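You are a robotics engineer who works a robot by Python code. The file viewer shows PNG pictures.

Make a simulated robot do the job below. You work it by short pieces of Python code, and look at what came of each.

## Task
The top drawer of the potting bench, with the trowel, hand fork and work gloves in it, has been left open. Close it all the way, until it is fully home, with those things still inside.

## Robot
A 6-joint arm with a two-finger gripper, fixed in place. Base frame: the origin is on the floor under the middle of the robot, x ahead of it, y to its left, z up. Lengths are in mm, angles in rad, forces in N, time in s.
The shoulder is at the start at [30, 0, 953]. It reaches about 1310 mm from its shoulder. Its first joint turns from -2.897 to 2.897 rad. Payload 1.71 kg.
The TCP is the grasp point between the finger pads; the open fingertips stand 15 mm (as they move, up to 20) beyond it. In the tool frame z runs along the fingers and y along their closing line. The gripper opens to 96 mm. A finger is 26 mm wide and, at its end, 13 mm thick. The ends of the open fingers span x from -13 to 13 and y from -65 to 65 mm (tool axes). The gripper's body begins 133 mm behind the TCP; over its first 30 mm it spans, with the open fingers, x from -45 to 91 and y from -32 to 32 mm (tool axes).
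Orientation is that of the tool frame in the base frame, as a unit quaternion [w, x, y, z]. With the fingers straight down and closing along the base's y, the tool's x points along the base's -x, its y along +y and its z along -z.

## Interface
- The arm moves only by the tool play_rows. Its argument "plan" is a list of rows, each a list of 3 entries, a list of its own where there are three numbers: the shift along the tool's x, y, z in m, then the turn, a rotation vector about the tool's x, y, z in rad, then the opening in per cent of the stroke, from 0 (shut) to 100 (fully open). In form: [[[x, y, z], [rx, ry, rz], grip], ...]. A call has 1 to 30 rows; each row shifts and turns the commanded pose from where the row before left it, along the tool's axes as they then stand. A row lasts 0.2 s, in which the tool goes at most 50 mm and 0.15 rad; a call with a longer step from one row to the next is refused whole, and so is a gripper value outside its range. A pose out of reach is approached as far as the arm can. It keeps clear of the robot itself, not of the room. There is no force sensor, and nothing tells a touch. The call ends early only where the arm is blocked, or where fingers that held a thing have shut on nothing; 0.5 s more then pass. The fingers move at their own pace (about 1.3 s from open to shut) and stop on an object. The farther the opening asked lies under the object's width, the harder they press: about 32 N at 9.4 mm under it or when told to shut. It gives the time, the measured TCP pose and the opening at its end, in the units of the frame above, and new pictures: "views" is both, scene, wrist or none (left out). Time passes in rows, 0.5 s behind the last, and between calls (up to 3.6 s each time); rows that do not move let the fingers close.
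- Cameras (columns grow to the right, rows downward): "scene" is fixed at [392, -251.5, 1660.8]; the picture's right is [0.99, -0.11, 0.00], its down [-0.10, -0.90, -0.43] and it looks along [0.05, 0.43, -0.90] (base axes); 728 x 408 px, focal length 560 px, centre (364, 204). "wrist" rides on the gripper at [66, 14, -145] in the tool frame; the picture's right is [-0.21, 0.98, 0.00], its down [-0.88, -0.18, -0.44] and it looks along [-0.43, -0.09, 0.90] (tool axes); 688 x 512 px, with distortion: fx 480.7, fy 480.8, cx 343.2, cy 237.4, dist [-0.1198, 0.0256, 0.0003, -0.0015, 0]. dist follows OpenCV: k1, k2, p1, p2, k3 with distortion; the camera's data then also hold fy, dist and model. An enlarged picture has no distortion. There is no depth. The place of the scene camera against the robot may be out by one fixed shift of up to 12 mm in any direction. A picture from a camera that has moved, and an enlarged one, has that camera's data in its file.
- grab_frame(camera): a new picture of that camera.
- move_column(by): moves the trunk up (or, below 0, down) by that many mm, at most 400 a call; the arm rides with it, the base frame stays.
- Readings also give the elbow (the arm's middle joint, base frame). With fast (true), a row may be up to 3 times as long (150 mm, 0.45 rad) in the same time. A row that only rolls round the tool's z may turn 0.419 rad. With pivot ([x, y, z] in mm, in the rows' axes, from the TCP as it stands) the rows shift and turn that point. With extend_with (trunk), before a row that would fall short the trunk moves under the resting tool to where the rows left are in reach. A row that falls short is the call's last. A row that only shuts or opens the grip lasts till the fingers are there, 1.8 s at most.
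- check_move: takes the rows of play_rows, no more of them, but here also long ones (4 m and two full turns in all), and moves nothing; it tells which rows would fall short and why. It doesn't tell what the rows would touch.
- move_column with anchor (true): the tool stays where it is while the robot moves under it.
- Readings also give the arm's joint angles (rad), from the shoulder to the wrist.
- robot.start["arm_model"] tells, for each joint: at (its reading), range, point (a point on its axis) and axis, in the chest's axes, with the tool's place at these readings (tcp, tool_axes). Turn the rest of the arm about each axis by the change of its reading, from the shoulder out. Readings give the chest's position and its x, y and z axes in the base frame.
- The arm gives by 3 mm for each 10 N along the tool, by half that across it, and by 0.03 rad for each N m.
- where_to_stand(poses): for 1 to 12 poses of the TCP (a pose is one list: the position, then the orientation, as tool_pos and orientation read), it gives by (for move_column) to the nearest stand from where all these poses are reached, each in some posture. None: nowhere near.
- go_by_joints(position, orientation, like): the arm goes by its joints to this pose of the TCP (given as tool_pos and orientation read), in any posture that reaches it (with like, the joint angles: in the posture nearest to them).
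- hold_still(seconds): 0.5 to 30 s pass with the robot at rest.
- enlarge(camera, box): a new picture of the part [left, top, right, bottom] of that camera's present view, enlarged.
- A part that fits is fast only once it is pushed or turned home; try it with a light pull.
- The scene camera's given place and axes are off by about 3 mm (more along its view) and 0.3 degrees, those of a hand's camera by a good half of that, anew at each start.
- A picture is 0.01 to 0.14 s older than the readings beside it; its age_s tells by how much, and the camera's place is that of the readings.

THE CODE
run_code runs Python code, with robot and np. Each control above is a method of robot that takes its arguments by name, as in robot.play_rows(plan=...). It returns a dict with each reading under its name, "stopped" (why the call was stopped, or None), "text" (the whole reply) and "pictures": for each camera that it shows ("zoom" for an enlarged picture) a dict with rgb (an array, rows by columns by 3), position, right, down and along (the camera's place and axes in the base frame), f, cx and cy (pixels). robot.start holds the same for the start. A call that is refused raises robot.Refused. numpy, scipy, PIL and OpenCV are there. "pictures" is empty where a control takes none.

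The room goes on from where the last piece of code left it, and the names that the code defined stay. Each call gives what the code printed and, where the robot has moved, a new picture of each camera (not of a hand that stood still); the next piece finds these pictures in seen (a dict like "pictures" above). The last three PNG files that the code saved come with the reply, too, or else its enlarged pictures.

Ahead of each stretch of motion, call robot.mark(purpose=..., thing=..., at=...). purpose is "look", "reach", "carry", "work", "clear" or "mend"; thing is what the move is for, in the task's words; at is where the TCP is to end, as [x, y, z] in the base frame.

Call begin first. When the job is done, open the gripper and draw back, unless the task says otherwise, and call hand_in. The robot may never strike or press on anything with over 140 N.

Request:
begin()

```text
The code runs in /workdir/runs/start0.
clock: 0.0
tool_pos: [543.3, 222.6, 1086.7]
orientation: [0.0, 0.0, 1.0, 0.0]
finger_gap: 95.8
joint angles: [-0.433, 0.016, 0.0, 1.817, -0.007, 1.567, 0.433]
elbow: [39.4, 1.4, 1453.2]
trunk travel left (down, up): [-120.0, 270.0]
chest position: [6.1, -7.3, 954.2]
chest axes: [[1.0, -0.0002, -0.0067], [0.0002, 1.0, 0.007], [0.0067, -0.007, 1.0]]
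at 0 s; pictures: scene, wrist
```

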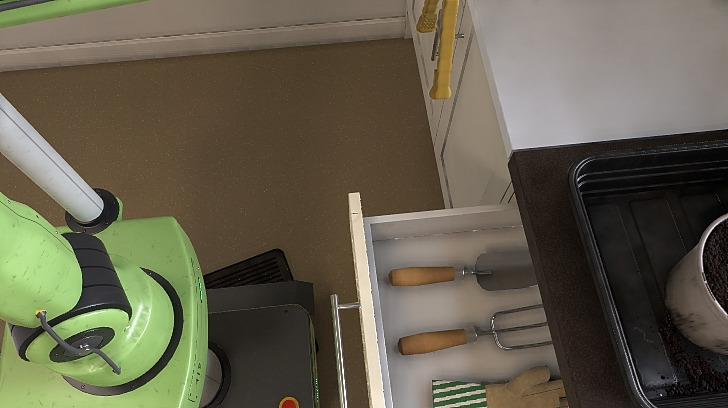

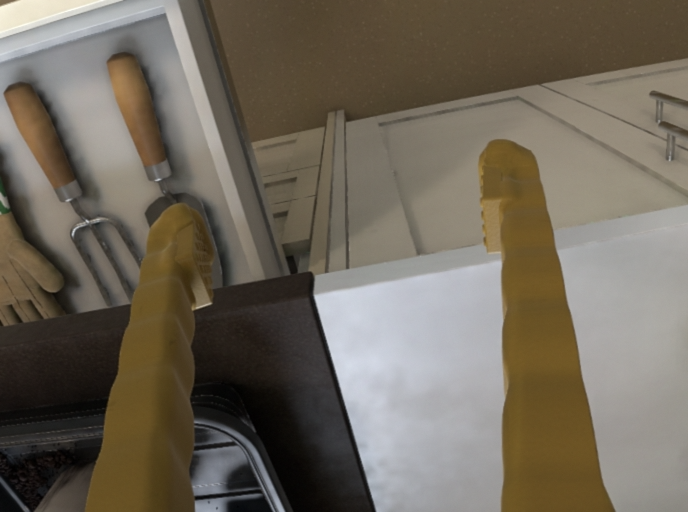

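```python
import json
s=robot.start
for k,v in s.items():
    if k!='pictures': print(k, v)
for c,p in s['pictures'].items():
    print(c,{k:v for k,v in p.items() if k!='rgb'})
from PIL import Image
Image.fromarray(s['pictures']['scene']['rgb']).resize((1456,816),Image.LANCZOS).save('scene0.png')
Image.fromarray(s['pictures']['wrist']['rgb']).resize((1376,1024),Image.LANCZOS).save('wrist0.png')
```

```text
stopped None
text clock: 0.0
tool_pos: [543.3, 222.6, 1086.7]
orientation: [0.0, 0.0, 1.0, 0.0]
finger_gap: 95.8
joint angles: [-0.433, 0.016, 0.0, 1.817, -0.007, 1.567, 0.433]
elbow: [39.4, 1.4, 1453.2]
trunk travel left (down, up): [-120.0, 270.0]
chest position: [6.1, -7.3, 954.2]
chest axes: [[1.0, -0.0002, -0.0067], [0.0002, 1.0, 0.007], [0.0067, -0.007, 1.0]]
clock 0.0
tool_pos [543.3, 222.6, 1086.7]
orientation [0.0, 0.0, 1.0, 0.0]
finger_gap 95.8
joint angles [-0.433, 0.016, 0.0, 1.817, -0.007, 1.567, 0.433]
elbow [39.4, 1.4, 1453.2]
trunk travel left (down, up) [-120.0, 270.0]
chest position [6.1, -7.3, 954.2]
chest axes [[1.0, -0.0002, -0.0067], [0.0002, 1.0, 0.007], [0.0067, -0.007, 1.0]]
arm_model {'at': [-0.43232, 0.01588, 0.0, 1.81689, -0.00768, 1.56765, 0.43249], 'range': [[-2.86234, 2.86234], [-0.90757, 1.46608], [0.0, 0.0], [0.48869, 2.9147], [-2.86234, 2.86234], [-2.00713, 2.00713], [-3.00197, 3.00197]], 'point': [[24.8, 5.4, -178.9], [23.7, 6.7, -1.0], [24.8, 8.7, 148.8], [27.5, 13.5, 498.2], [434.1, 200.0, 387.3], [524.9, 241.9, 387.6], [525.7, 241.0, 322.6]], 'axis': [[0.0067, -0.007, -1.0], [0.0, 0.0, 0.0], [0.0, 0.0, 0.0], [0.0, 0.0, 0.0], [0.908, 0.419, 0.0031], [-0.4188, 0.9079, -0.0168], [0.0127, -0.0127, -0.9998]], 'slides': [False, False, False, False, False, False, False], 'tcp': [528.1, 238.7, 135.6], 'tool_axes': [[-0.9999, 0.0002, -0.0127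], [0.0003, 0.9999, -0.0127], [0.0127, -0.0127, -0.9998]]}
scene {'position': array([ 392. , -251.5, 1660.8]), 'right': array([ 0.9937, -0.1117,  0.    ]), 'down': array([-0.1007, -0.8961, -0.4323]), 'along': array([ 0.0483,  0.4296, -0.9017]), 'f': 560.5, 'cx': 364.0, 'cy': 204.0, 'age_s': 0.121}
wrist {'position': array([ 477.5,  237.7, 1231.9]), 'right': array([0.2049, 0.9788, 0.0012]), 'down': array([ 0.8772, -0.1842,  0.4435]), 'along': array([ 0.4342, -0.0897, -0.8963]), 'f': 480.7, 'cx': 343.2, 'cy': 237.4, 'fy': 480.8, 'dist': array([-0.1198,  0.0256,  0.0003, -0.0015,  0.    ]), 'model': 'radial', 'age_s': 0.104}
at 0 s; pictures: scene0.png, wrist0.png
```

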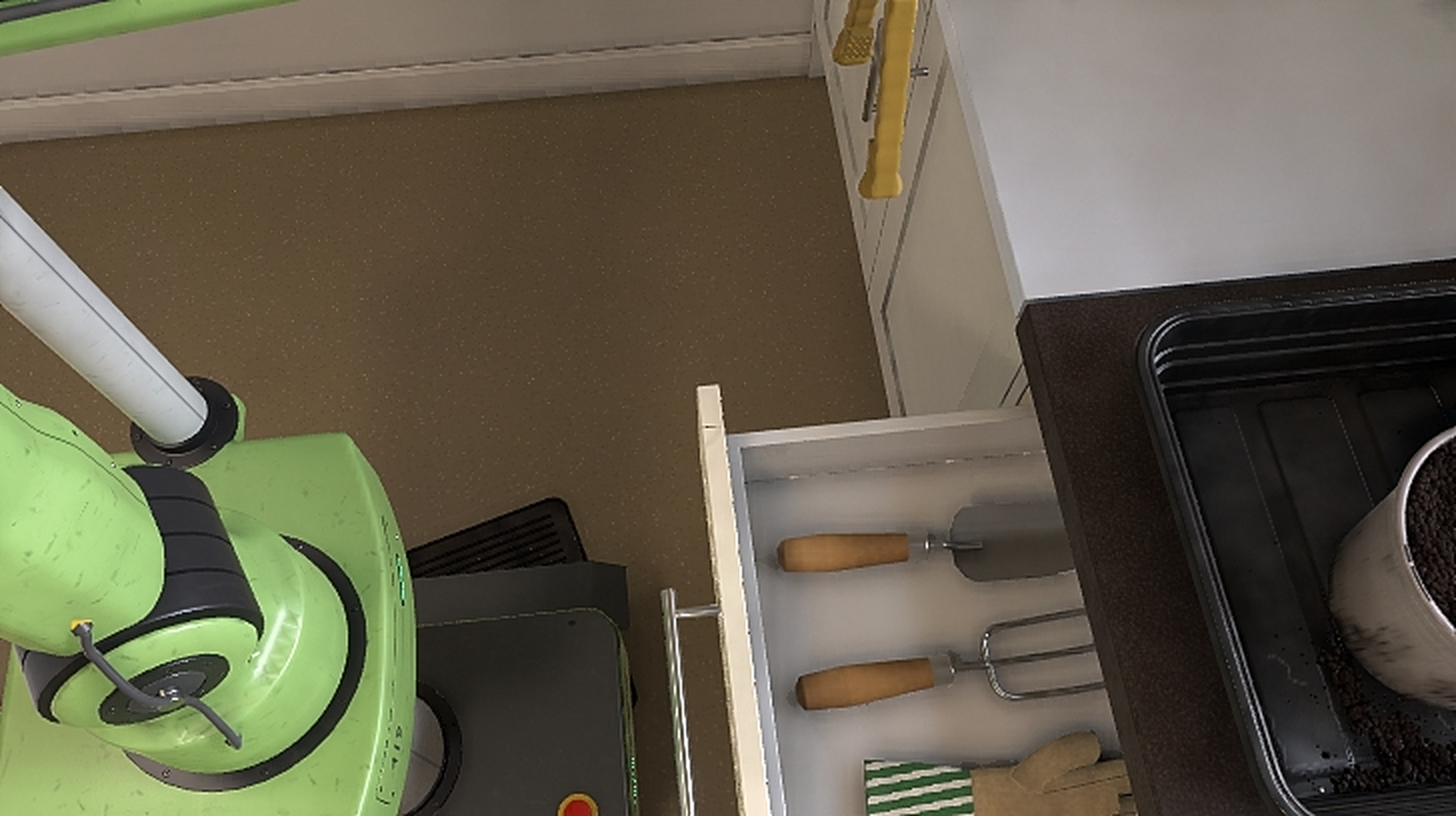

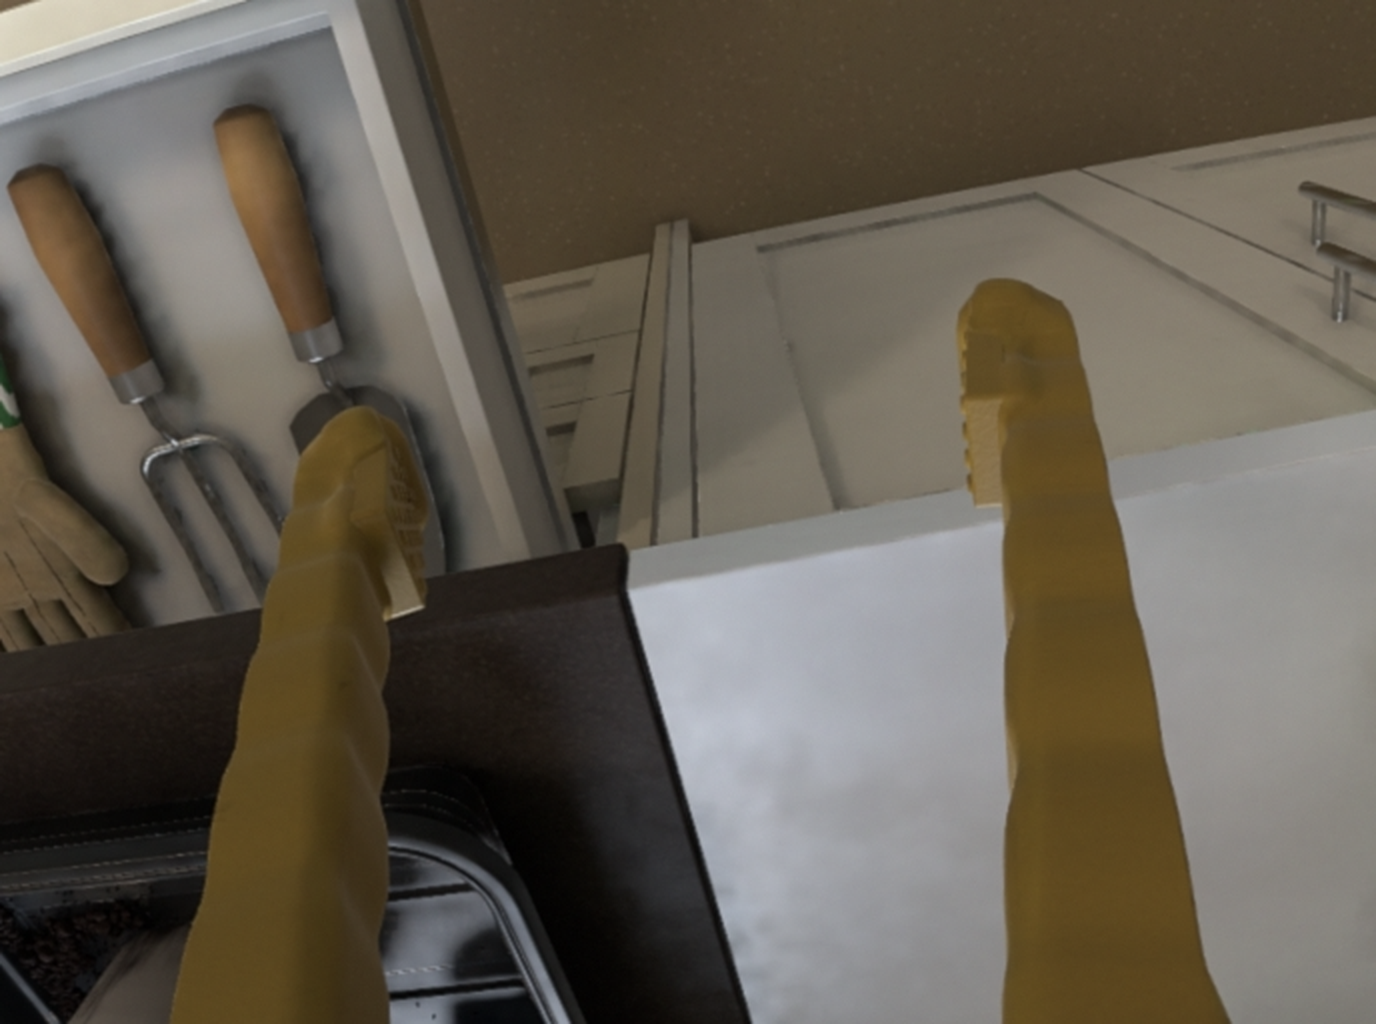

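```python
z1=robot.enlarge(camera='scene',box=[310,170,450,310])
z2=robot.enlarge(camera='scene',box=[300,268,440,408])
z3=robot.enlarge(camera='scene',box=[440,120,580,260])
for i,z in enumerate((z1,z2,z3)):
    p=z['pictures']['zoom']; print(p['rgb'].shape,{k:v for k,v in p.items() if k!='rgb'})
```

```text
(408, 728, 3) {'position': array([ 392. , -251.5, 1660.8]), 'right': array([ 0.9937, -0.1117,  0.    ]), 'down': array([-0.1007, -0.8961, -0.4323]), 'along': array([ 0.0483,  0.4296, -0.9017]), 'f': 1633.4, 'cx': 317.4, 'cy': 99.1, 'age_s': 0.121}
(408, 728, 3) {'position': array([ 392. , -251.5, 1660.8]), 'right': array([ 0.9937, -0.1117,  0.    ]), 'down': array([-0.1007, -0.8961, -0.4323]), 'along': array([ 0.0483,  0.4296, -0.9017]), 'f': 1633.4, 'cx': 346.5, 'cy': -186.5, 'age_s': 0.121}
(408, 728, 3) {'position': array([ 392. , -251.5, 1660.8]), 'right': array([ 0.9937, -0.1117,  0.    ]), 'down': array([-0.1007, -0.8961, -0.4323]), 'along': array([ 0.0483,  0.4296, -0.9017]), 'f': 1633.4, 'cx': -61.5, 'cy': 244.8, 'age_s': 0.121}
at 0 s; pictures: 002_zoom.png, 003_zoom.png, 004_zoom.png
```

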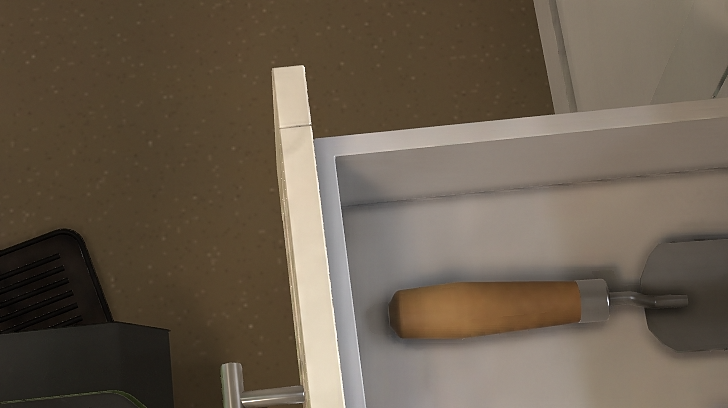

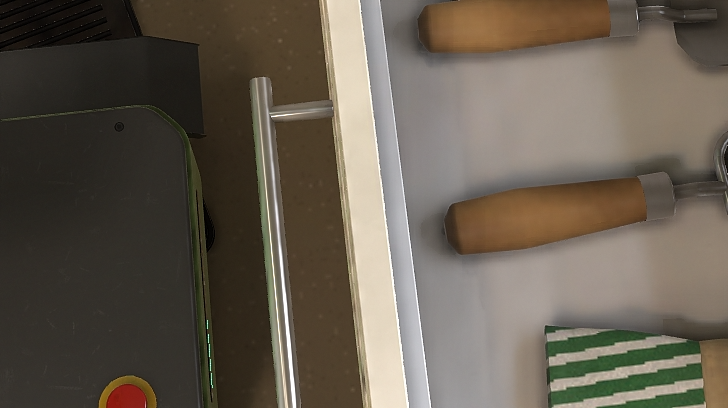

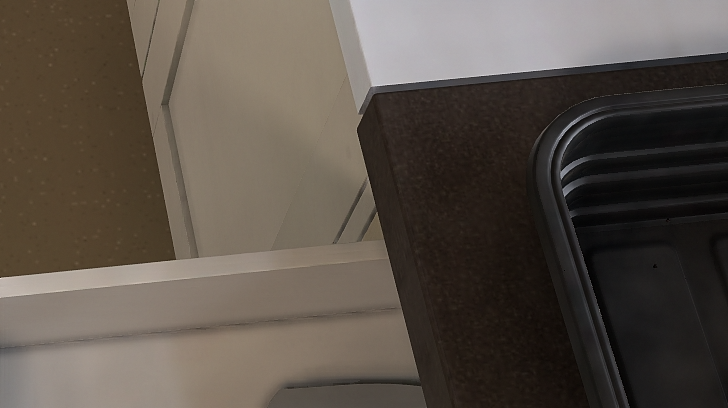

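```python
w1=robot.enlarge(camera='wrist',box=[0,0,258,192])
w2=robot.enlarge(camera='wrist',box=[200,130,440,310])
w3=robot.enlarge(camera='wrist',box=[0,150,258,342])
for i,z in enumerate((w1,w2,w3)):
    p=z['pictures']['zoom']; print(p['rgb'].shape,{k:v for k,v in p.items() if k!='rgb'})
```

```text
(510, 688, 3) {'position': array([ 477.5,  237.7, 1231.9]), 'right': array([0.2049, 0.9788, 0.0012]), 'down': array([ 0.8772, -0.1842,  0.4435]), 'along': array([ 0.4342, -0.0897, -0.8963]), 'f': 1145.4, 'cx': 891.8, 'cy': 618.1, 'age_s': 0.104}
(510, 688, 3) {'position': array([ 477.5,  237.7, 1231.9]), 'right': array([0.2049, 0.9788, 0.0012]), 'down': array([ 0.8772, -0.1842,  0.4435]), 'along': array([ 0.4342, -0.0897, -0.8963]), 'f': 1341.1, 'cx': 410.0, 'cy': 304.4, 'age_s': 0.104}
(510, 688, 3) {'position': array([ 477.5,  237.7, 1231.9]), 'right': array([0.2049, 0.9788, 0.0012]), 'down': array([ 0.8772, -0.1842,  0.4435]), 'along': array([ 0.4342, -0.0897, -0.8963]), 'f': 1179.6, 'cx': 897.6, 'cy': 232.3, 'age_s': 0.104}
at 0 s; pictures: 005_zoom.png, 006_zoom.png, 007_zoom.png
```

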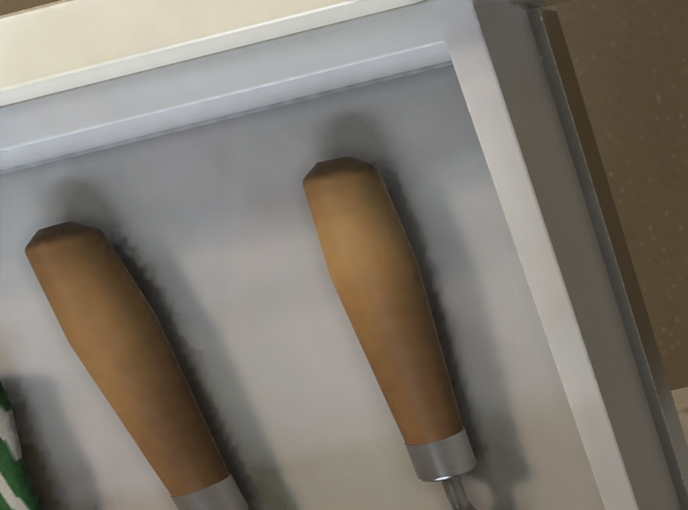

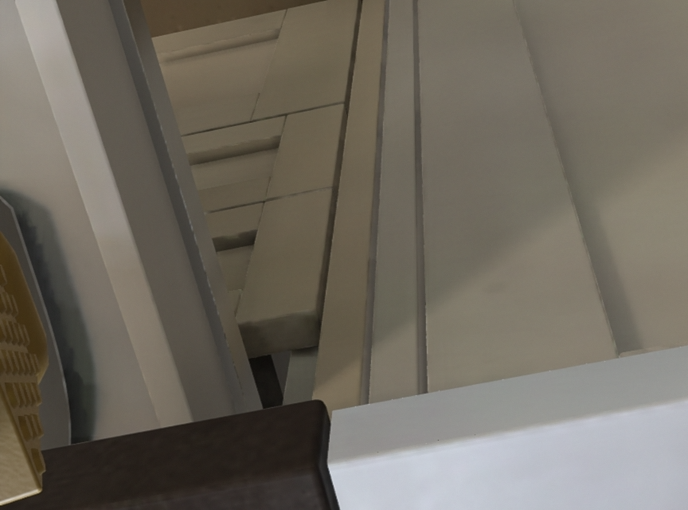

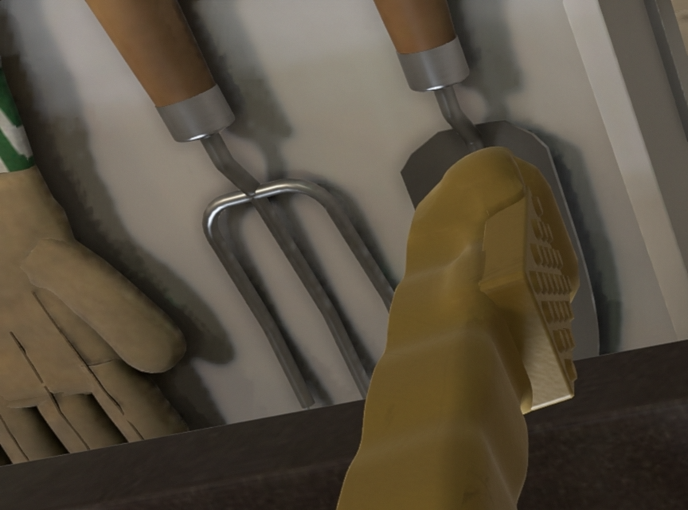

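```python
import cv2
def ray(p,u,v):
    if 'dist' in p and p.get('dist') is not None:
        K=np.array([[p['f'],0,p['cx']],[0,p.get('fy',p['f']),p['cy']],[0,0,1]])
        x,y=cv2.undistortPoints(np.array([[[u,v]]],float),K,np.array(p['dist'],float))[0,0]
    else:
        x=(u-p['cx'])/p['f']; y=(v-p['cy'])/p['f']
    d=np.array(p['along'])+x*np.array(p['right'])+y*np.array(p['down'])
    return np.array(p['position'],float), d/np.linalg.norm(d)
def tri(*rs):
    A=np.zeros((3,3));b=np.zeros(3)
    for o,d in rs:
        M=np.eye(3)-np.outer(d,d);A+=M;b+=M@o
    X=np.linalg.solve(A,b)
    return X.round(1),[round(float(np.linalg.norm(np.cross(X-o,d))),1) for o,d in rs]
def onz(r,z):
    o,d=r; return (o+d*(z-o[2])/d[2]).round(1)
def onx(r,x):
    o,d=r; return (o+d*(x-o[0])/d[0]).round(1)
def proj(p,X):
    v=np.array(X,float)-p['position']; z=v@p['along']; x=v@p['right']/z;y=v@p['down']/z
    if p.get('dist') is not None:
        k1,k2,p1,p2,k3=p['dist'];r2=x*x+y*y;f=1+k1*r2+k2*r2*r2
        x,y=x*f+2*p1*x*y+p2*(r2+2*x*x),y*f+p1*(r2+2*y*y)+2*p2*x*y
    return np.array([p['cx']+p['f']*x,p['cy']+p.get('fy',p['f'])*y])
Z=lambda z:z['pictures']['zoom']
S0=s['pictures']['scene'];W0=s['pictures']['wrist']
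print('box inner corner',tri(ray(Z(z1),335,156),ray(Z(w1),446,41)))
print('bench corner top',tri(ray(Z(z3),374,93),ray(Z(w2),322,470)))
print('bench corner bot',tri(ray(Z(z3),357,128),ray(Z(w2),322,400)))
print('white corner top',tri(ray(Z(z3),371,86),ray(Z(w2),329,462)))
print('trowel ferrule',tri(ray(Z(z1),608,300),ray(Z(w1),447,477)))
print('trowel end',tri(ray(Z(z1),390,314),ray(Z(w1),338,160)))
print('fork end',tri(ray(Z(z2),446,228),ray(Z(w1),62,226)))
print('fork cross',tri(ray(S0,493,332),ray(Z(w3),252,194)))
```

```text
box inner corner (array([444.3, 104.9, 837.1]), [2.4, 2.4])
bench corner top (array([675.4, 170. , 911.9]), [2.9, 2.9])
bench corner bot (array([673.8, 168.6, 876.2]), [2.3, 2.3])
white corner top (array([673.2, 173.1, 913.5]), [2.0, 2.0])
trowel ferrule (array([591.5,  25.3, 779.5]), [3.1, 3.1])
trowel end (array([467.9,  31. , 777.1]), [2.9, 2.9])
fork end (array([468. , -81. , 776.8]), [3.2, 3.2])
fork cross (array([621.5, -74.1, 772.6]), [3.8, 3.8])
at 0 s; pictures: none, as the robot has not moved
```

```python
print('side wall inner edge scene',onz(ray(Z(z1),335,156),837),onz(ray(Z(z1),727,117),837))
print('side wall inner edge wrist',onz(ray(Z(w1),446,41),837),onz(ray(Z(w1),605,509),837),onz(ray(Z(w2),162,424),837))
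print('box front inner edge scene',onz(ray(Z(z1),335,156),837),onz(ray(Z(z2),429,407),837))
print('box front inner edge wrist',onz(ray(Z(w1),446,41),837),onz(ray(Z(w1),0,151),837))
print('bench edge scene',onz(ray(Z(z3),357,128),876),onz(ray(S0,569,407),876))
print('bench edge wrist',onz(ray(Z(w2),322,400),876),onz(ray(Z(w3),0,465),876),onz(ray(W0,687,205),876))
for z in (840,850,860,865,870,875):
    print(z,'front top: scene',onz(ray(Z(z1),273,68),z),onz(ray(Z(z1),304,65),z),onz(ray(Z(z2),371,407),z),onz(ray(Z(z2),408,407),z),' wrist',onz(ray(Z(w1),0,93),z),onz(ray(Z(w1),362,0),z),onz(ray(Z(w1),0,13),z),onz(ray(Z(w1),45,0),z))
for z in (760,780,800,820):
    print(z,'handle end',onz(ray(Z(z2),261,78),z),'post',onz(ray(Z(z2),272,113),z),onz(ray(Z(z2),332,109),z),'bar',onz(ray(Z(z2),289,407),z))
for z in (690,700,710,720,730):
    print(z,'second drawer top corner', onz(ray(Z(w2),320,316),z),onz(ray(Z(w2),318,347),z),onz(ray(Z(w2),240,325),z))
for x in (680,690,700,710):
    print(x,[onx(ray(Z(w2),*uv),x) for uv in ((320,316),(333,187),(345,102),(360,0))],onx(ray(W0,324,127),x),onx(ray(W0,328,112),x),onx(ray(W0,344,110),x))
print('floor',onz(ray(W0,328,112),0),onz(ray(W0,344,110),0),onz(ray(S0,405,39),0))
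```

```text
side wall inner edge scene [441.9 105.4 837. ] [661.4 104.6 837. ]
side wall inner edge wrist [446.6 104.5 837. ] [603.4 104.3 837. ] [696.2 105.4 837. ]
box front inner edge scene [441.9 105.4 837. ] [ 440.2 -175.   837. ]
box front inner edge wrist [446.6 104.5 837. ] [447.1 -46.8 837. ]
bench edge scene [671.5 167.6 876. ] [ 670.3 -203.9  876. ]
bench edge wrist [676.4 168.9 876. ] [ 675.9 -145.1  876. ] [680.  495.8 876. ]
840 front top: scene [413.3 161.6 840. ] [430.8 161.6 840. ] [ 412.6 -172.2  840. ] [ 430.1 -174.1  840. ]  wrist [432.1 -35.5 840. ] [431.3  84.9 840. ] [412.1 -23.6 840. ] [411.8  -8.5 840. ]
850 front top: scene [413.1 156.6 850. ] [430.4 156.5 850. ] [ 412.4 -173.1  850. ] [ 429.6 -175.1  850. ]  wrist [433.3 -28.6 850. ] [432.5  88.8 850. ] [413.8 -16.9 850. ] [413.4  -2.2 850. ]
860 front top: scene [412.8 151.6 860. ] [429.9 151.5 860. ] [ 412.1 -174.1  860. ] [ 429.2 -176.   860. ]  wrist [434.4 -21.6 860. ] [433.7  92.7 860. ] [415.5 -10.3 860. ] [415.1   4.1 860. ]
865 front top: scene [412.7 149.  865. ] [429.7 149.  865. ] [ 412.  -174.6  865. ] [ 428.9 -176.5  865. ]  wrist [435.  -18.1 865. ] [434.2  94.6 865. ] [416.3  -6.9 865. ] [416.    7.2 865. ]
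870 front top: scene [412.5 146.5 870. ] [429.4 146.5 870. ] [ 411.9 -175.1  870. ] [ 428.7 -177.   870. ]  wrist [435.6 -14.6 870. ] [434.8  96.6 870. ] [417.1  -3.6 870. ] [416.8  10.4 870. ]
875 front top: scene [412.4 144.  875. ] [429.2 143.9 875. ] [ 411.8 -175.6  875. ] [ 428.5 -177.4  875. ]  wrist [436.2 -11.1 875. ] [435.4  98.5 875. ] [ 4.18e+02 -3.00e-01  8.75e+02] [417.6  13.5 875. ]
760 handle end [373.4  17.7 760. ] post [377.8  -3.2 760. ] [411.5  -4.7 760. ] bar [ 372.2 -159.7  760. ]
780 handle end [373.9  11.7 780. ] post [378.1  -8.7 780. ] [411.1 -10.2 780. ] bar [ 372.6 -161.7  780. ]
800 handle end [374.3   5.7 800. ] post [378.4 -14.2 800. ] [410.7 -15.7 800. ] bar [ 373.1 -163.7  800. ]
820 handle end [ 3.747e+02 -3.000e-01  8.200e+02] post [378.7 -19.7 820. ] [410.2 -21.1 820. ] bar [ 373.5 -165.8  820. ]
690 second drawer top corner [737.4 142.4 690. ] [752.7 137.8 690. ] [734.4 105.8 690. ]
700 second drawer top corner [732.6 144.2 700. ] [747.6 139.6 700. ] [729.6 108.2 700. ]
710 second drawer top corner [727.8 145.9 710. ] [742.5 141.5 710. ] [724.9 110.6 710. ]
720 second drawer top corner [723.  147.7 720. ] [737.4 143.3 720. ] [720.1 113.1 720. ]
730 second drawer top corner [718.2 149.4 730. ] [732.4 145.1 730. ] [715.4 115.5 730. ]
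680 [array([680. , 163.4, 809.6]), array([680. , 161.7, 684. ]), array([680. , 161.8, 563.6]), array([680. , 162.6, 344.3])] [680.  159.3 325.8] [680.  163.3 190.4] [680.  198.5 204.9]
690 [array([690. , 159.8, 788.8]), array([690. , 157.9, 657. ]), array([690. , 158.1, 530.6]), array([690. , 158.9, 300.4])] [690.  155.5 281. ] [690.  159.6 139. ] [690.  196.6 154.1]
700 [array([700. , 156.1, 767.9]), array([700. , 154.2, 629.9]), array([700. , 154.4, 497.6]), array([700. , 155.2, 256.6])] [700.  151.6 236.3] [700.  156.   87.5] [700.  194.6 103.4]
710 [array([710. , 152.4, 747.1]), array([710. , 150.4, 602.8]), array([710. , 150.6, 464.6]), array([710. , 151.4, 212.8])] [710.  147.7 191.5] [710.  152.3  36.1] [710.  192.7  52.7]
floor [717.  149.7   0. ] [720.4 190.7   0. ] [ 715. 1218.    0.]
at 0 s; pictures: none, as the robot has not moved
```

```python
from scipy.spatial.transform import Rotation as Rot
def Rq(q): return Rot.from_quat([q[1],q[2],q[3],q[0]])
def qR(R): x,y,z,w=R.as_quat(); return [float(w),float(x),float(y),float(z)]
R0=Rq([0,0,1,0])
def Rtilt(deg): return Rot.from_euler('y',-np.radians(deg))*R0
print(Rtilt(30).as_matrix().round(3))
for t in (20,30,40,50):
    poses=[[x,-120,z]+qR(Rtilt(t)) for x,z in ((330,880),(335,795),(400,795),(500,795),(680,795))]
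    r=robot.where_to_stand(poses=poses); print(t,r['text'])
zf=robot.enlarge(camera='scene',box=[390,0,500,110])
zb=robot.enlarge(camera='scene',box=[100,200,400,408])
```

```text
[[-0.866  0.     0.5  ]
 [ 0.     1.     0.   ]
 [-0.5    0.    -0.866]]
20 by: None
30 by: None
40 by: None
50 by: None
at 0 s; pictures: scene, wrist, 012_zoom.png, 013_zoom.png
```

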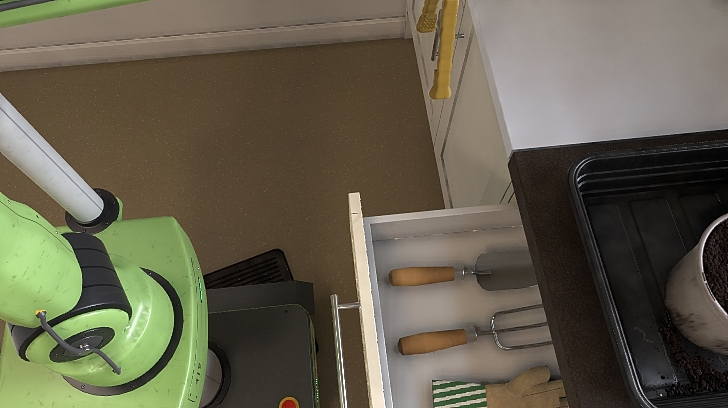

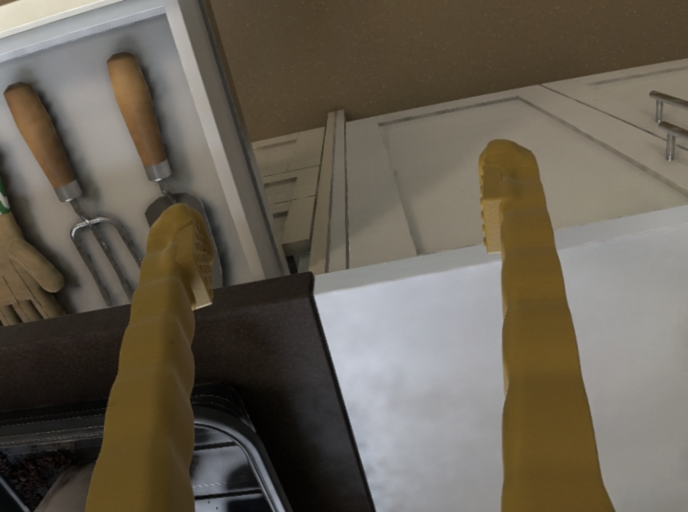

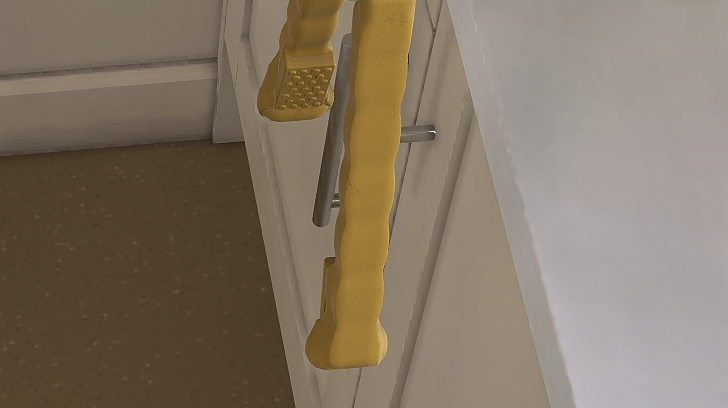

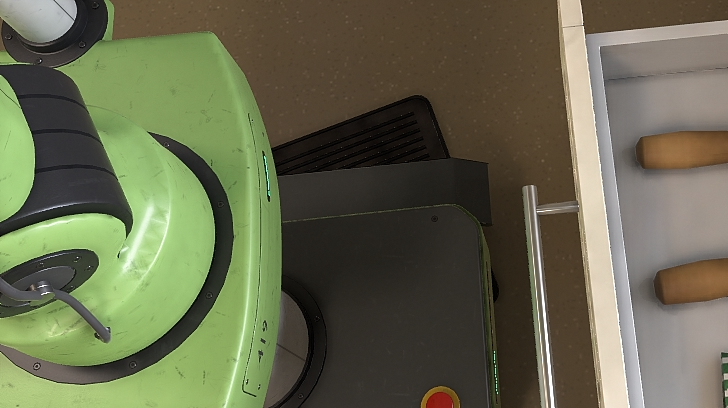

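```python
def rows_to(p,R,wps):
    # wps: list of (pos, Rot, grip) -> one row each
    rows=[];p=np.array(p,float)
    for q,Q,g in wps:
        q=np.array(q,float)
        rows.append([(R.inv().apply(q-p)/1000).tolist(),(R.inv()*Q).as_rotvec().tolist(),float(g)])
        p,R=q,Q
    return rows
P0=np.array(s['tool_pos'])
for x in (340,380,450,550,670):
    for t in (0,10,20,30,40):
        r=robot.where_to_stand(poses=[[x,-120,795]+qR(Rtilt(t))])
        print(x,t,r['text'])
r=robot.check_move(plan=rows_to(P0,R0,[([400,-60,1000],Rtilt(5),100),([340,-120,900],Rtilt(5),100),([340,-120,795],Rtilt(5),100),([660,-120,795],Rtilt(30),100)]))
print(r['text'])
```

```text
340 0 by: 0.0
340 10 by: -100.0
340 20 by: None
340 30 by: None
340 40 by: None
380 0 by: 0.0
380 10 by: 0.0
380 20 by: -100.0
380 30 by: None
380 40 by: None
450 0 by: 0.0
450 10 by: 0.0
450 20 by: 0.0
450 30 by: 0.0
450 40 by: None
550 0 by: 0.0
550 10 by: 0.0
550 20 by: 0.0
550 30 by: 0.0
550 40 by: 0.0
670 0 by: 0.0
670 10 by: 0.0
670 20 by: 0.0
670 30 by: 0.0
670 40 by: 0.0
would fall short: row 3, 4 (row 3: the arm would meet the robot's body; short by 70.0 mm and 0.0 rad; another posture of the arm reaches the last pose; with extend_with the robot looks for a place from which the rows are in reach)
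at 0 s; pictures: scene, wrist
```

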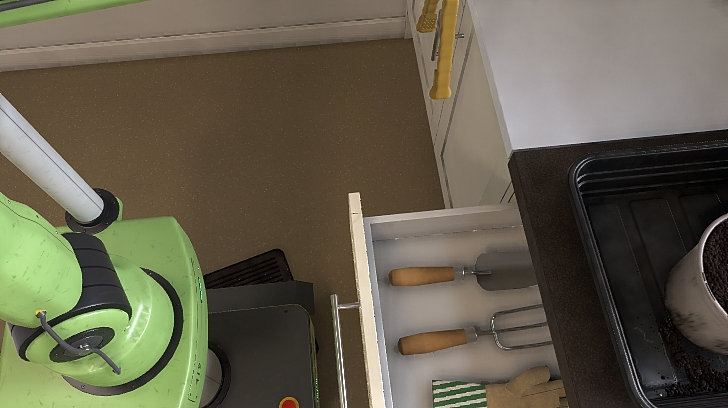

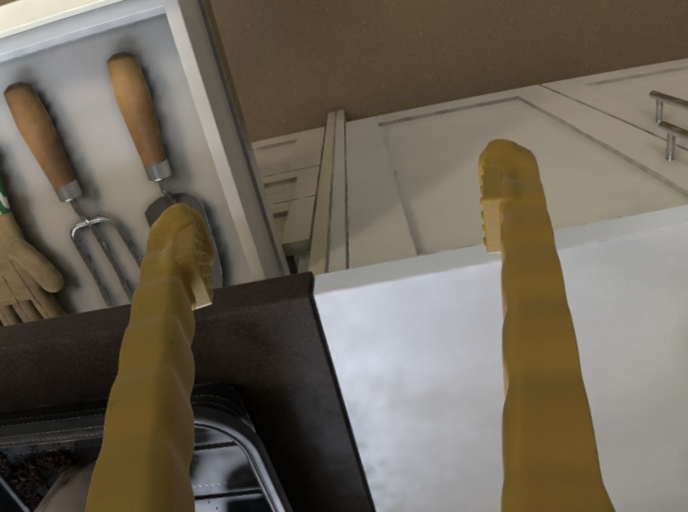

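```python
for y in (-90,-120,-150):
  for x,t in ((340,0),(345,0),(340,-4)):
    for g in (0,):
        r=robot.check_move(plan=rows_to(P0,R0,[([380,-60,1000],Rtilt(t),g),([x,y,900],Rtilt(t),g),([x,y,790],Rtilt(t),g),([400,y,790],Rtilt(3),g),([600,y,790],Rtilt(25),g),([670,y,790],Rtilt(25),g)]))
        print(y,x,t,g,r['text'])
```

```text
-90 340 0 0 would fall short: row 3, 4, 5, 6 (row 3: the arm would meet the robot's body; short by 83.0 mm and 0.0 rad; another posture of the arm reaches the last pose; with extend_with the robot looks for a place from which the rows are in reach)
-90 345 0 0 would fall short: row 3, 4, 5, 6 (row 3: the arm would meet the robot's body; short by 87.0 mm and 0.0 rad; another posture of the arm reaches the last pose; with extend_with the robot looks for a place from which the rows are in reach)
-90 340 -4 0 would fall short: row 3, 4, 5, 6 (row 3: the arm would meet the robot's body; short by 101.0 mm and 0.0 rad; another posture of the arm reaches the last pose; with extend_with the robot looks for a place from which the rows are in reach)
-120 340 0 0 would fall short: row 3, 4, 5, 6 (row 3: the arm would meet the robot's body; short by 98.0 mm and 0.0 rad; another posture of the arm reaches the last pose; with extend_with the robot looks for a place from which the rows are in reach)
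-120 345 0 0 would fall short: row 3, 4, 5, 6 (row 3: the arm would meet the robot's body; short by 102.0 mm and 0.0 rad; another posture of the arm reaches the last pose; with extend_with the robot looks for a place from which the rows are in reach)
-120 340 -4 0 would fall short: row 2, 3, 4, 5, 6 (row 2: the arm would meet the robot's body; short by 11.0 mm and 0.0 rad; another posture of the arm reaches the last pose; with extend_with the robot looks for a place from which the rows are in reach)
-150 340 0 0 would fall short: row 2, 3, 4, 5, 6 (row 2: the arm would meet the robot's body; short by 6.0 mm and 0.0 rad; another posture of the arm reaches the last pose; with extend_with the robot looks for a place from which the rows are in reach)
-150 345 0 0 would fall short: row 2, 3, 4, 5, 6 (row 2: the arm would meet the robot's body; short by 11.0 mm and 0.0 rad; another posture of the arm reaches the last pose; with extend_with the robot looks for a place from which the rows are in reach)
-150 340 -4 0 would fall short: row 2, 3, 4, 5, 6 (row 2: the arm would meet the robot's body; short by 36.0 mm and 0.0 rad; another posture of the arm reaches the last pose; with extend_with the robot looks for a place from which the rows are in reach)
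at 0 s; pictures: scene, wrist
```

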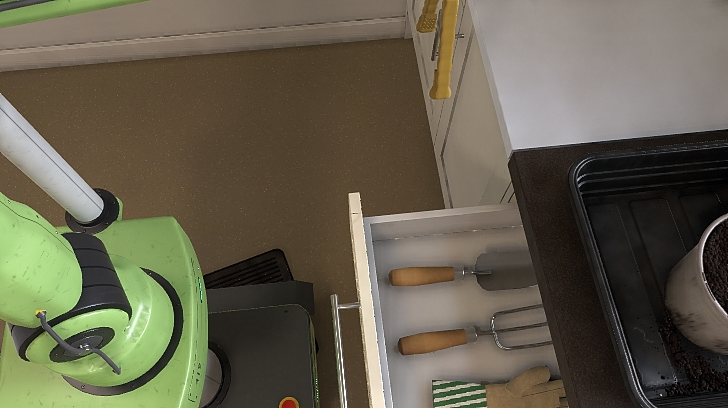

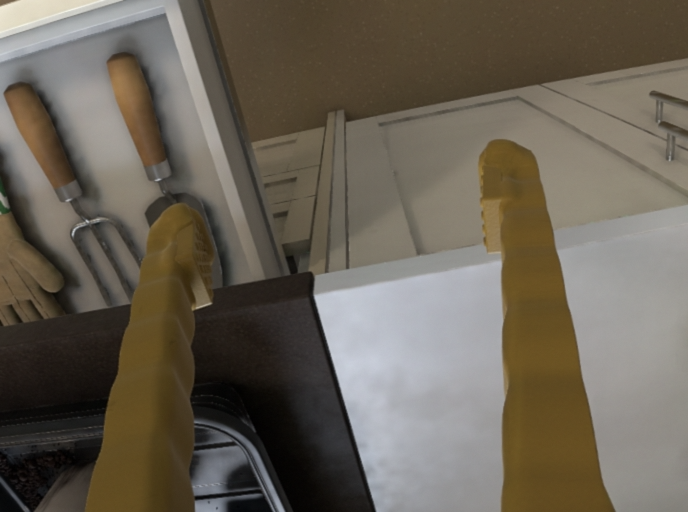

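```python
def chk(wps,label=''):
    r=robot.check_move(plan=rows_to(P0,R0,wps)); print(label,'|',r['text'][:150]); return r
T=Rtilt
r=chk([([345,-120,900],T(0),0)],'direct')
print({k:v for k,v in r.items() if k!='pictures'})
for y in (0,-30,-60,-90,-120):
    chk([([400,y+30,930],T(0),0),([345,y,900],T(0),0),([345,y,790],T(0),0),([400,y,790],T(3),0),([600,y,790],T(25),0),([670,y,790],T(25),0)],f'low y{y}')
chk([([345,60,910],T(0),0),([340,-120,790],T(0),0),([400,-120,790],T(3),0),([600,-120,790],T(25),0),([670,-120,790],T(25),0)],'diag')
chk([([345,60,910],T(0),0),([340,-120,790],T(5),0),([400,-120,790],T(8),0),([600,-120,790],T(25),0),([670,-120,790],T(25),0)],'diag5')
chk([([345,0,910],T(0),0),([340,-120,840],T(0),0),([340,-120,790],T(0),0)],'diag b')
for p in ([380,-60,1000],[380,-120,1000],[340,-120,1000],[340,-60,1000],[400,-120,950],[450,-120,1000],[400,-60,1000]):
    chk([(p,T(0),0)],str(p))
```

```text
direct | every row is in reach
{'stopped': None, 'text': 'every row is in reach', 'every row is in reach': ''}
low y0 | every row is in reach
low y-30 | every row is in reach
low y-60 | would fall short: row 3, 4, 5, 6 (row 3: the arm would meet the robot's body; short by 70.0 mm and 0.0 rad; another posture of the arm reaches the las
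low y-90 | would fall short: row 3, 4, 5, 6 (row 3: the arm would meet the robot's body; short by 87.0 mm and 0.0 rad; another posture of the arm reaches the las
low y-120 | would fall short: row 1, 2, 3, 4, 5, 6 (row 1: the arm would meet the robot's body; short by 24.0 mm and 0.0 rad; another posture of the arm reaches t
diag | would fall short: row 2, 3, 4, 5 (row 2: the arm would meet the robot's body; short by 93.0 mm and 0.0 rad; another posture of the arm reaches the las
diag5 | would fall short: row 2, 3, 4, 5 (row 2: the arm would meet the robot's body; short by 86.0 mm and 0.035 rad; another posture of the arm reaches the l
diag b | would fall short: row 2, 3 (row 2: the arm would meet the robot's body; short by 55.0 mm and 0.0 rad; another posture of the arm reaches the last pose
[380, -60, 1000] | every row is in reach
[380, -120, 1000] | every row is in reach
[340, -120, 1000] | every row is in reach
[340, -60, 1000] | every row is in reach
[400, -120, 950] | would fall short: row 1 (row 1: the arm would meet the robot's body; short by 40.0 mm and 0.0 rad; the last pose is in reach with the trunk moved by -
[450, -120, 1000] | would fall short: row 1 (row 1: the arm would meet the robot's body; short by 63.0 mm and 0.0 rad; the last pose is in reach with the trunk moved by 1
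[400, -60, 1000] | every row is in reach
at 0 s; pictures: scene, wrist
```

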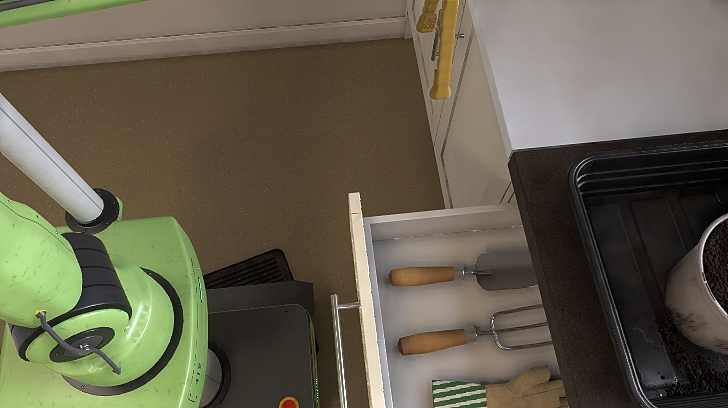

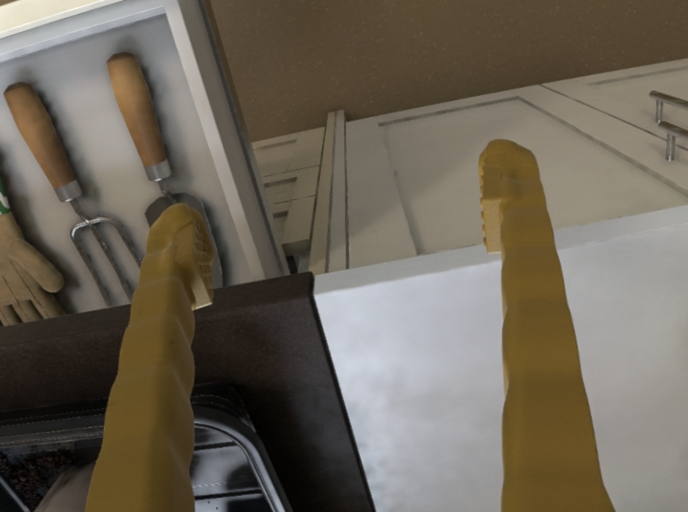

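```python
import re
def ik(p,R,dz=0):
    w=np.array(p,float)-252*R.apply([0,0,1]); sh=np.array([30,0,953+dz]); v=w-sh
    r=np.hypot(v[0],v[1]); d=np.linalg.norm(v)
    a=np.arccos((500**2+d*d-558**2)/(2*500*d))+np.arctan2(v[2],r)
    e=np.arccos((500**2+558**2-d*d)/(2*500*558))
    return np.round([-np.arctan2(v[1],v[0]),np.pi/2-a,3.2-e],3)
def probe(a,b,t=0,pre=()):
    wps=[(q,T(t),0) for q in pre]+[(a,T(t),0),(b,T(t),0)]
    tx=robot.check_move(plan=rows_to(P0,R0,wps))['text']
    m=re.search(r'\(row (\d+): (.*?); short by ([\d.]+) mm',tx)
    if not m: print(a,b,'ok',ik(a,T(t)),ik(b,T(t))); return
    i=int(m.group(1)); pts=[P0]+[np.array(w[0],float) for w in wps]
    d=pts[i]-pts[i-1]; st=pts[i]-d/np.linalg.norm(d)*float(m.group(3))
    print(a,b,'row',i,'stop',st.round(0),ik(st,T(t)),tx[tx.find('rad;'):][:120])
for y in (-30,-40,-45,-50,-60,-90,-120,-160,-220):
    probe([340,y,980],[340,y,790])
probe([340,-20,790],[340,-200,790],pre=([340,-20,900],))
probe([340,-20,830],[340,-200,830],pre=([340,-20,900],))
probe([450,-20,790],[450,-200,790],pre=([340,-20,900],))
probe([600,-20,790],[600,-300,790],pre=([340,-20,900],))
probe([543,100,1086],[543,-300,1086])
probe([450,100,950],[450,-300,950])
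```

```text
[340, -30, 980] [340, -30, 790] ok [ 0.096 -0.456  2.394] [ 0.096 -0.143  2.587]
[340, -40, 980] [340, -40, 790] row 2 stop [340. -40. 836.] [ 0.128 -0.247  2.554] rad; another posture of the arm reaches the last pose; with extend_with the robot looks for a place from which the rows 
[340, -45, 980] [340, -45, 790] row 2 stop [340. -45. 841.] [ 0.144 -0.255  2.548] rad; another posture of the arm reaches the last pose; with extend_with the robot looks for a place from which the rows 
[340, -50, 980] [340, -50, 790] row 2 stop [340. -50. 848.] [ 0.16  -0.267  2.541] rad; another posture of the arm reaches the last pose; with extend_with the robot looks for a place from which the rows 
[340, -60, 980] [340, -60, 790] row 2 stop [340. -60. 855.] [ 0.191 -0.276  2.532] rad; another posture of the arm reaches the last pose; with extend_with the robot looks for a place from which the rows 
[340, -90, 980] [340, -90, 790] row 2 stop [340. -90. 872.] [ 0.283 -0.289  2.503] rad; another posture of the arm reaches the last pose; with extend_with the robot looks for a place from which the rows 
[340, -120, 980] [340, -120, 790] row 2 stop [ 340. -120.  886.] [ 0.369 -0.287  2.472] rad; another posture of the arm reaches the last pose; with extend_with the robot looks for a place from which the rows 
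[340, -160, 980] [340, -160, 790] row 2 stop [ 340. -160.  910.] [ 0.476 -0.281  2.418] rad; another posture of the arm reaches the last pose; with extend_with the robot looks for a place from which the rows 
[340, -220, 980] [340, -220, 790] row 2 stop [ 340. -220.  965.] [ 0.617 -0.27   2.301] rad; another posture of the arm reaches the last pose; with extend_with the robot looks for a place from which the rows 
[340, -20, 790] [340, -200, 790] ok [ 0.064 -0.145  2.589] [ 0.573 -0.017  2.474]
[340, -20, 830] [340, -200, 830] row 3 stop [340. -36. 830.] [ 0.116 -0.235  2.559] rad; another posture of the arm reaches the last pose; with extend_with the robot looks for a place from which the rows 
[450, -20, 790] [450, -200, 790] ok [0.048 0.083 2.37 ] [0.444 0.162 2.278]
[600, -20, 790] [600, -300, 790] ok [0.035 0.336 2.05 ] [0.484 0.452 1.88 ]
[543, 100, 1086] [543, -300, 1086] ok [-0.193 -0.047  1.883] [0.529 0.096 1.737]
[450, 100, 950] [450, -300, 950] row 2 stop [450. -45. 950.] [ 0.107 -0.159  2.242] rad; another posture of the arm reaches the last pose; with extend_with the robot looks for a place from which the rows
at 0 s; pictures: scene, wrist
```

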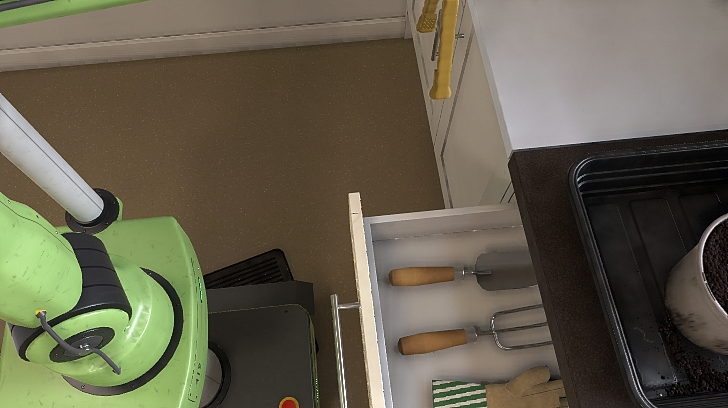

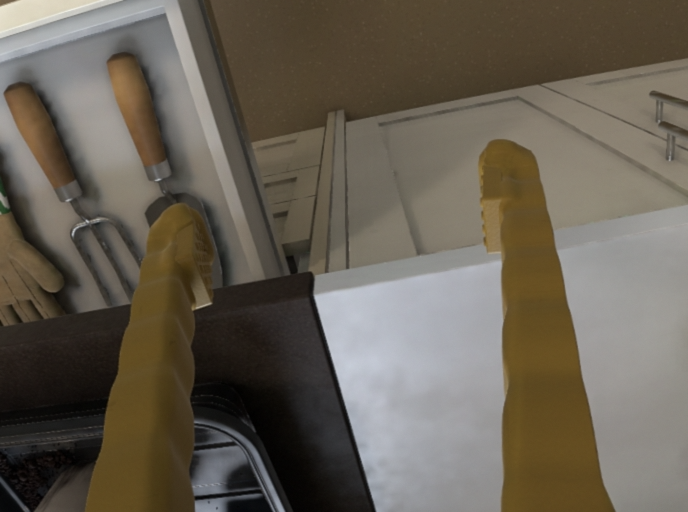

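```python
def RT(tilt,lean): return Rot.from_euler('y',-np.radians(tilt))*Rot.from_euler('x',-np.radians(lean))*R0
print(RT(0,18).apply([0,0,1]))
def bez(P,u):
    P=[np.array(p,float) for p in P]
    while len(P)>1: P=[a*(1-u)+b*u for a,b in zip(P[:-1],P[1:])]
    return P[0]
Rw=R0.inv(); camT={k:Rw.apply(W0[k]) for k in('right','down','along')}; camP=Rw.apply(W0['position']-P0)
def camat(p,R):
    c={k:W0[k] for k in('f','fy','cx','cy','dist')}; c.update({k:R.apply(v) for k,v in camT.items()}); c['position']=np.array(p)+R.apply(camP); return c
CP=[P0,[420,60,1060],[336,-100,980],[336,-100,792]]
for u in (0.3,0.4,0.5,0.6,0.7):
    p=bez(CP,u); R=RT(0,18*min(1,u/0.7)); c=camat(p,R)
    print(u,p.round(0),ik(p,R),[proj(c,X).round(0).tolist() for X in ([376,6,800],[376,-240,800],[447,-350,837],[680,-350,837],[560,-260,780],[680,-260,780])])
wps=[(bez(CP,u),RT(0,18*min(1,u/0.7)),0) for u in np.linspace(0,1,15)[1:]]
wps+=[([380,-100,792],RT(0,18),0),([450,-100,792],RT(8,12),0),([520,-100,792],RT(17,6),0),([600,-100,792],RT(27,0),0),([680,-100,792],RT(27,0),0)]
chk(wps,'lean path')
for p,R,g in wps: print(np.round(p),ik(p,R))
```

```text
[ 0.         -0.30901699 -0.95105652]
0.3 [ 444.   81. 1047.] [-0.271 -0.22   2.111] [[270.0, 19.0], [22.0, 86.0], [-56.0, 191.0], [50.0, 372.0], [95.0, 252.0], [137.0, 337.0]]
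0.4 [ 417.   39. 1026.] [-0.213 -0.281  2.201] [[340.0, 43.0], [73.0, 105.0], [-9.0, 210.0], [93.0, 391.0], [142.0, 271.0], [181.0, 357.0]]
0.5 [ 393.    0. 1000.] [-0.154 -0.326  2.286] [[407.0, 70.0], [116.0, 125.0], [30.0, 231.0], [129.0, 413.0], [182.0, 294.0], [219.0, 380.0]]
0.6 [373. -33. 969.] [-0.098 -0.351  2.366] [[473.0, 100.0], [150.0, 149.0], [58.0, 256.0], [157.0, 439.0], [215.0, 321.0], [250.0, 406.0]]
0.7 [357. -61. 934.] [-0.051 -0.349  2.442] [[537.0, 138.0], [172.0, 176.0], [73.0, 285.0], [176.0, 470.0], [238.0, 352.0], [273.0, 438.0]]
lean path | every row is in reach
[ 517.  188. 1080.] [-0.382 -0.039  1.886]
[ 493.  154. 1072.] [-0.351 -0.101  1.96 ]
[ 470.  120. 1062.] [-0.317 -0.158  2.03 ]
[ 448.   88. 1049.] [-0.279 -0.21   2.098]
[ 428.   57. 1035.] [-0.238 -0.257  2.163]
[ 410.   27. 1019.] [-0.196 -0.295  2.225]
[ 393.    0. 1000.] [-0.154 -0.326  2.286]
[379. -24. 979.] [-0.113 -0.346  2.344]
[366. -46. 955.] [-0.076 -0.354  2.4  ]
[356. -64. 928.] [-0.041 -0.348  2.452]
[347. -80. 899.] [ 0.005 -0.327  2.499]
[341. -91. 866.] [ 0.041 -0.286  2.541]
[337. -98. 831.] [ 0.064 -0.22   2.576]
[ 336. -100.  792.] [ 0.072 -0.128  2.602]
[ 380 -100  792] [ 0.063 -0.031  2.515]
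[ 450 -100  792] [0.123 0.035 2.437]
[ 520 -100  792] [0.175 0.108 2.369]
[ 600 -100  792] [0.216 0.212 2.284]
[ 680 -100  792] [0.185 0.336 2.115]
at 0 s; pictures: scene, wrist
```

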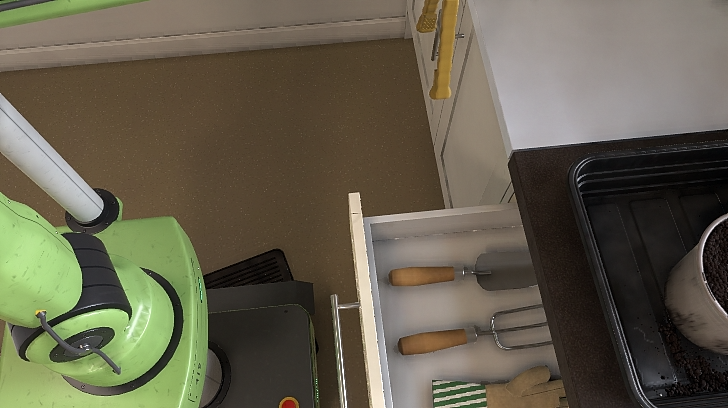

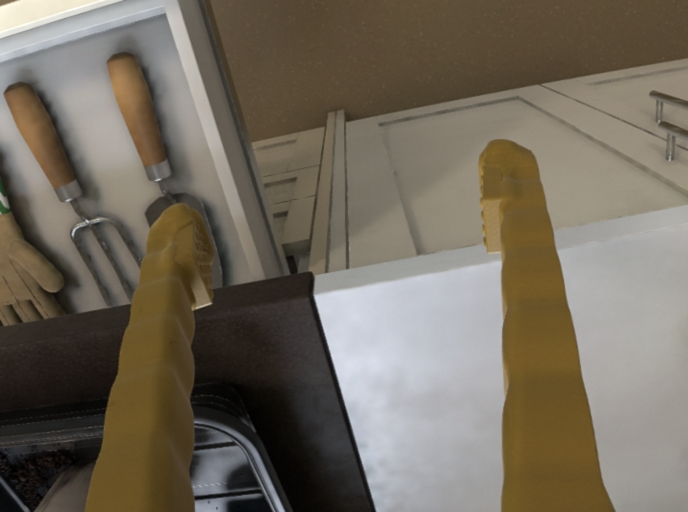

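```python
def path_in(u): return bez(CP,u),RT(0,18*min(1,u/0.7))
us=np.cumsum([0.4,0.8,1,1,1,1,1,0.8,0.4]);us=us/us[-1]*0.5
wps=[path_in(u)+(0,) for u in us]
rows=rows_to(P0,R0,wps)
print([round(np.linalg.norm(r[0])*1000) for r in rows])
robot.mark(purpose='reach',thing='handle of the top drawer',at=[336,-100,792])
r1=robot.play_rows(plan=rows,views='both')
cmdP,cmdR=wps[-1][0],wps[-1][1]
print(r1['text'],cmdP,qR(cmdR))
W1=r1['pictures']['wrist']
Image.fromarray(W1['rgb']).resize((1376,1024),Image.LANCZOS).save('wrist1.png')
```

```text
[17, 33, 41, 40, 39, 37, 36, 28, 14]
clock: 3.0
tool_pos: [388.1, 1.7, 998.9]
orientation: [0.001, -0.001, 0.994, -0.112]
finger_gap: 0.1
joint angles: [-0.182, -0.33, 0.0, 1.976, -0.227, 1.609, 0.175]
elbow: [-127.4, -29.2, 1426.1]
joints allow a turn about the tool's z of: [2.793, -3.142]
trunk travel left (down, up): [-120.0, 270.0]
chest position: [1.9, -6.7, 954.2]
chest axes: [[1.0, 0.0002, -0.0024], [-0.0001, 1.0, 0.0063], [0.0024, -0.0063, 1.0]] [3.934125e+02 3.250000e-01 9.998375e+02] [0.0, 0.0, 0.9937122098932426, -0.11196447610330786]
at 3 s; pictures: scene, wrist, wrist1.png
```

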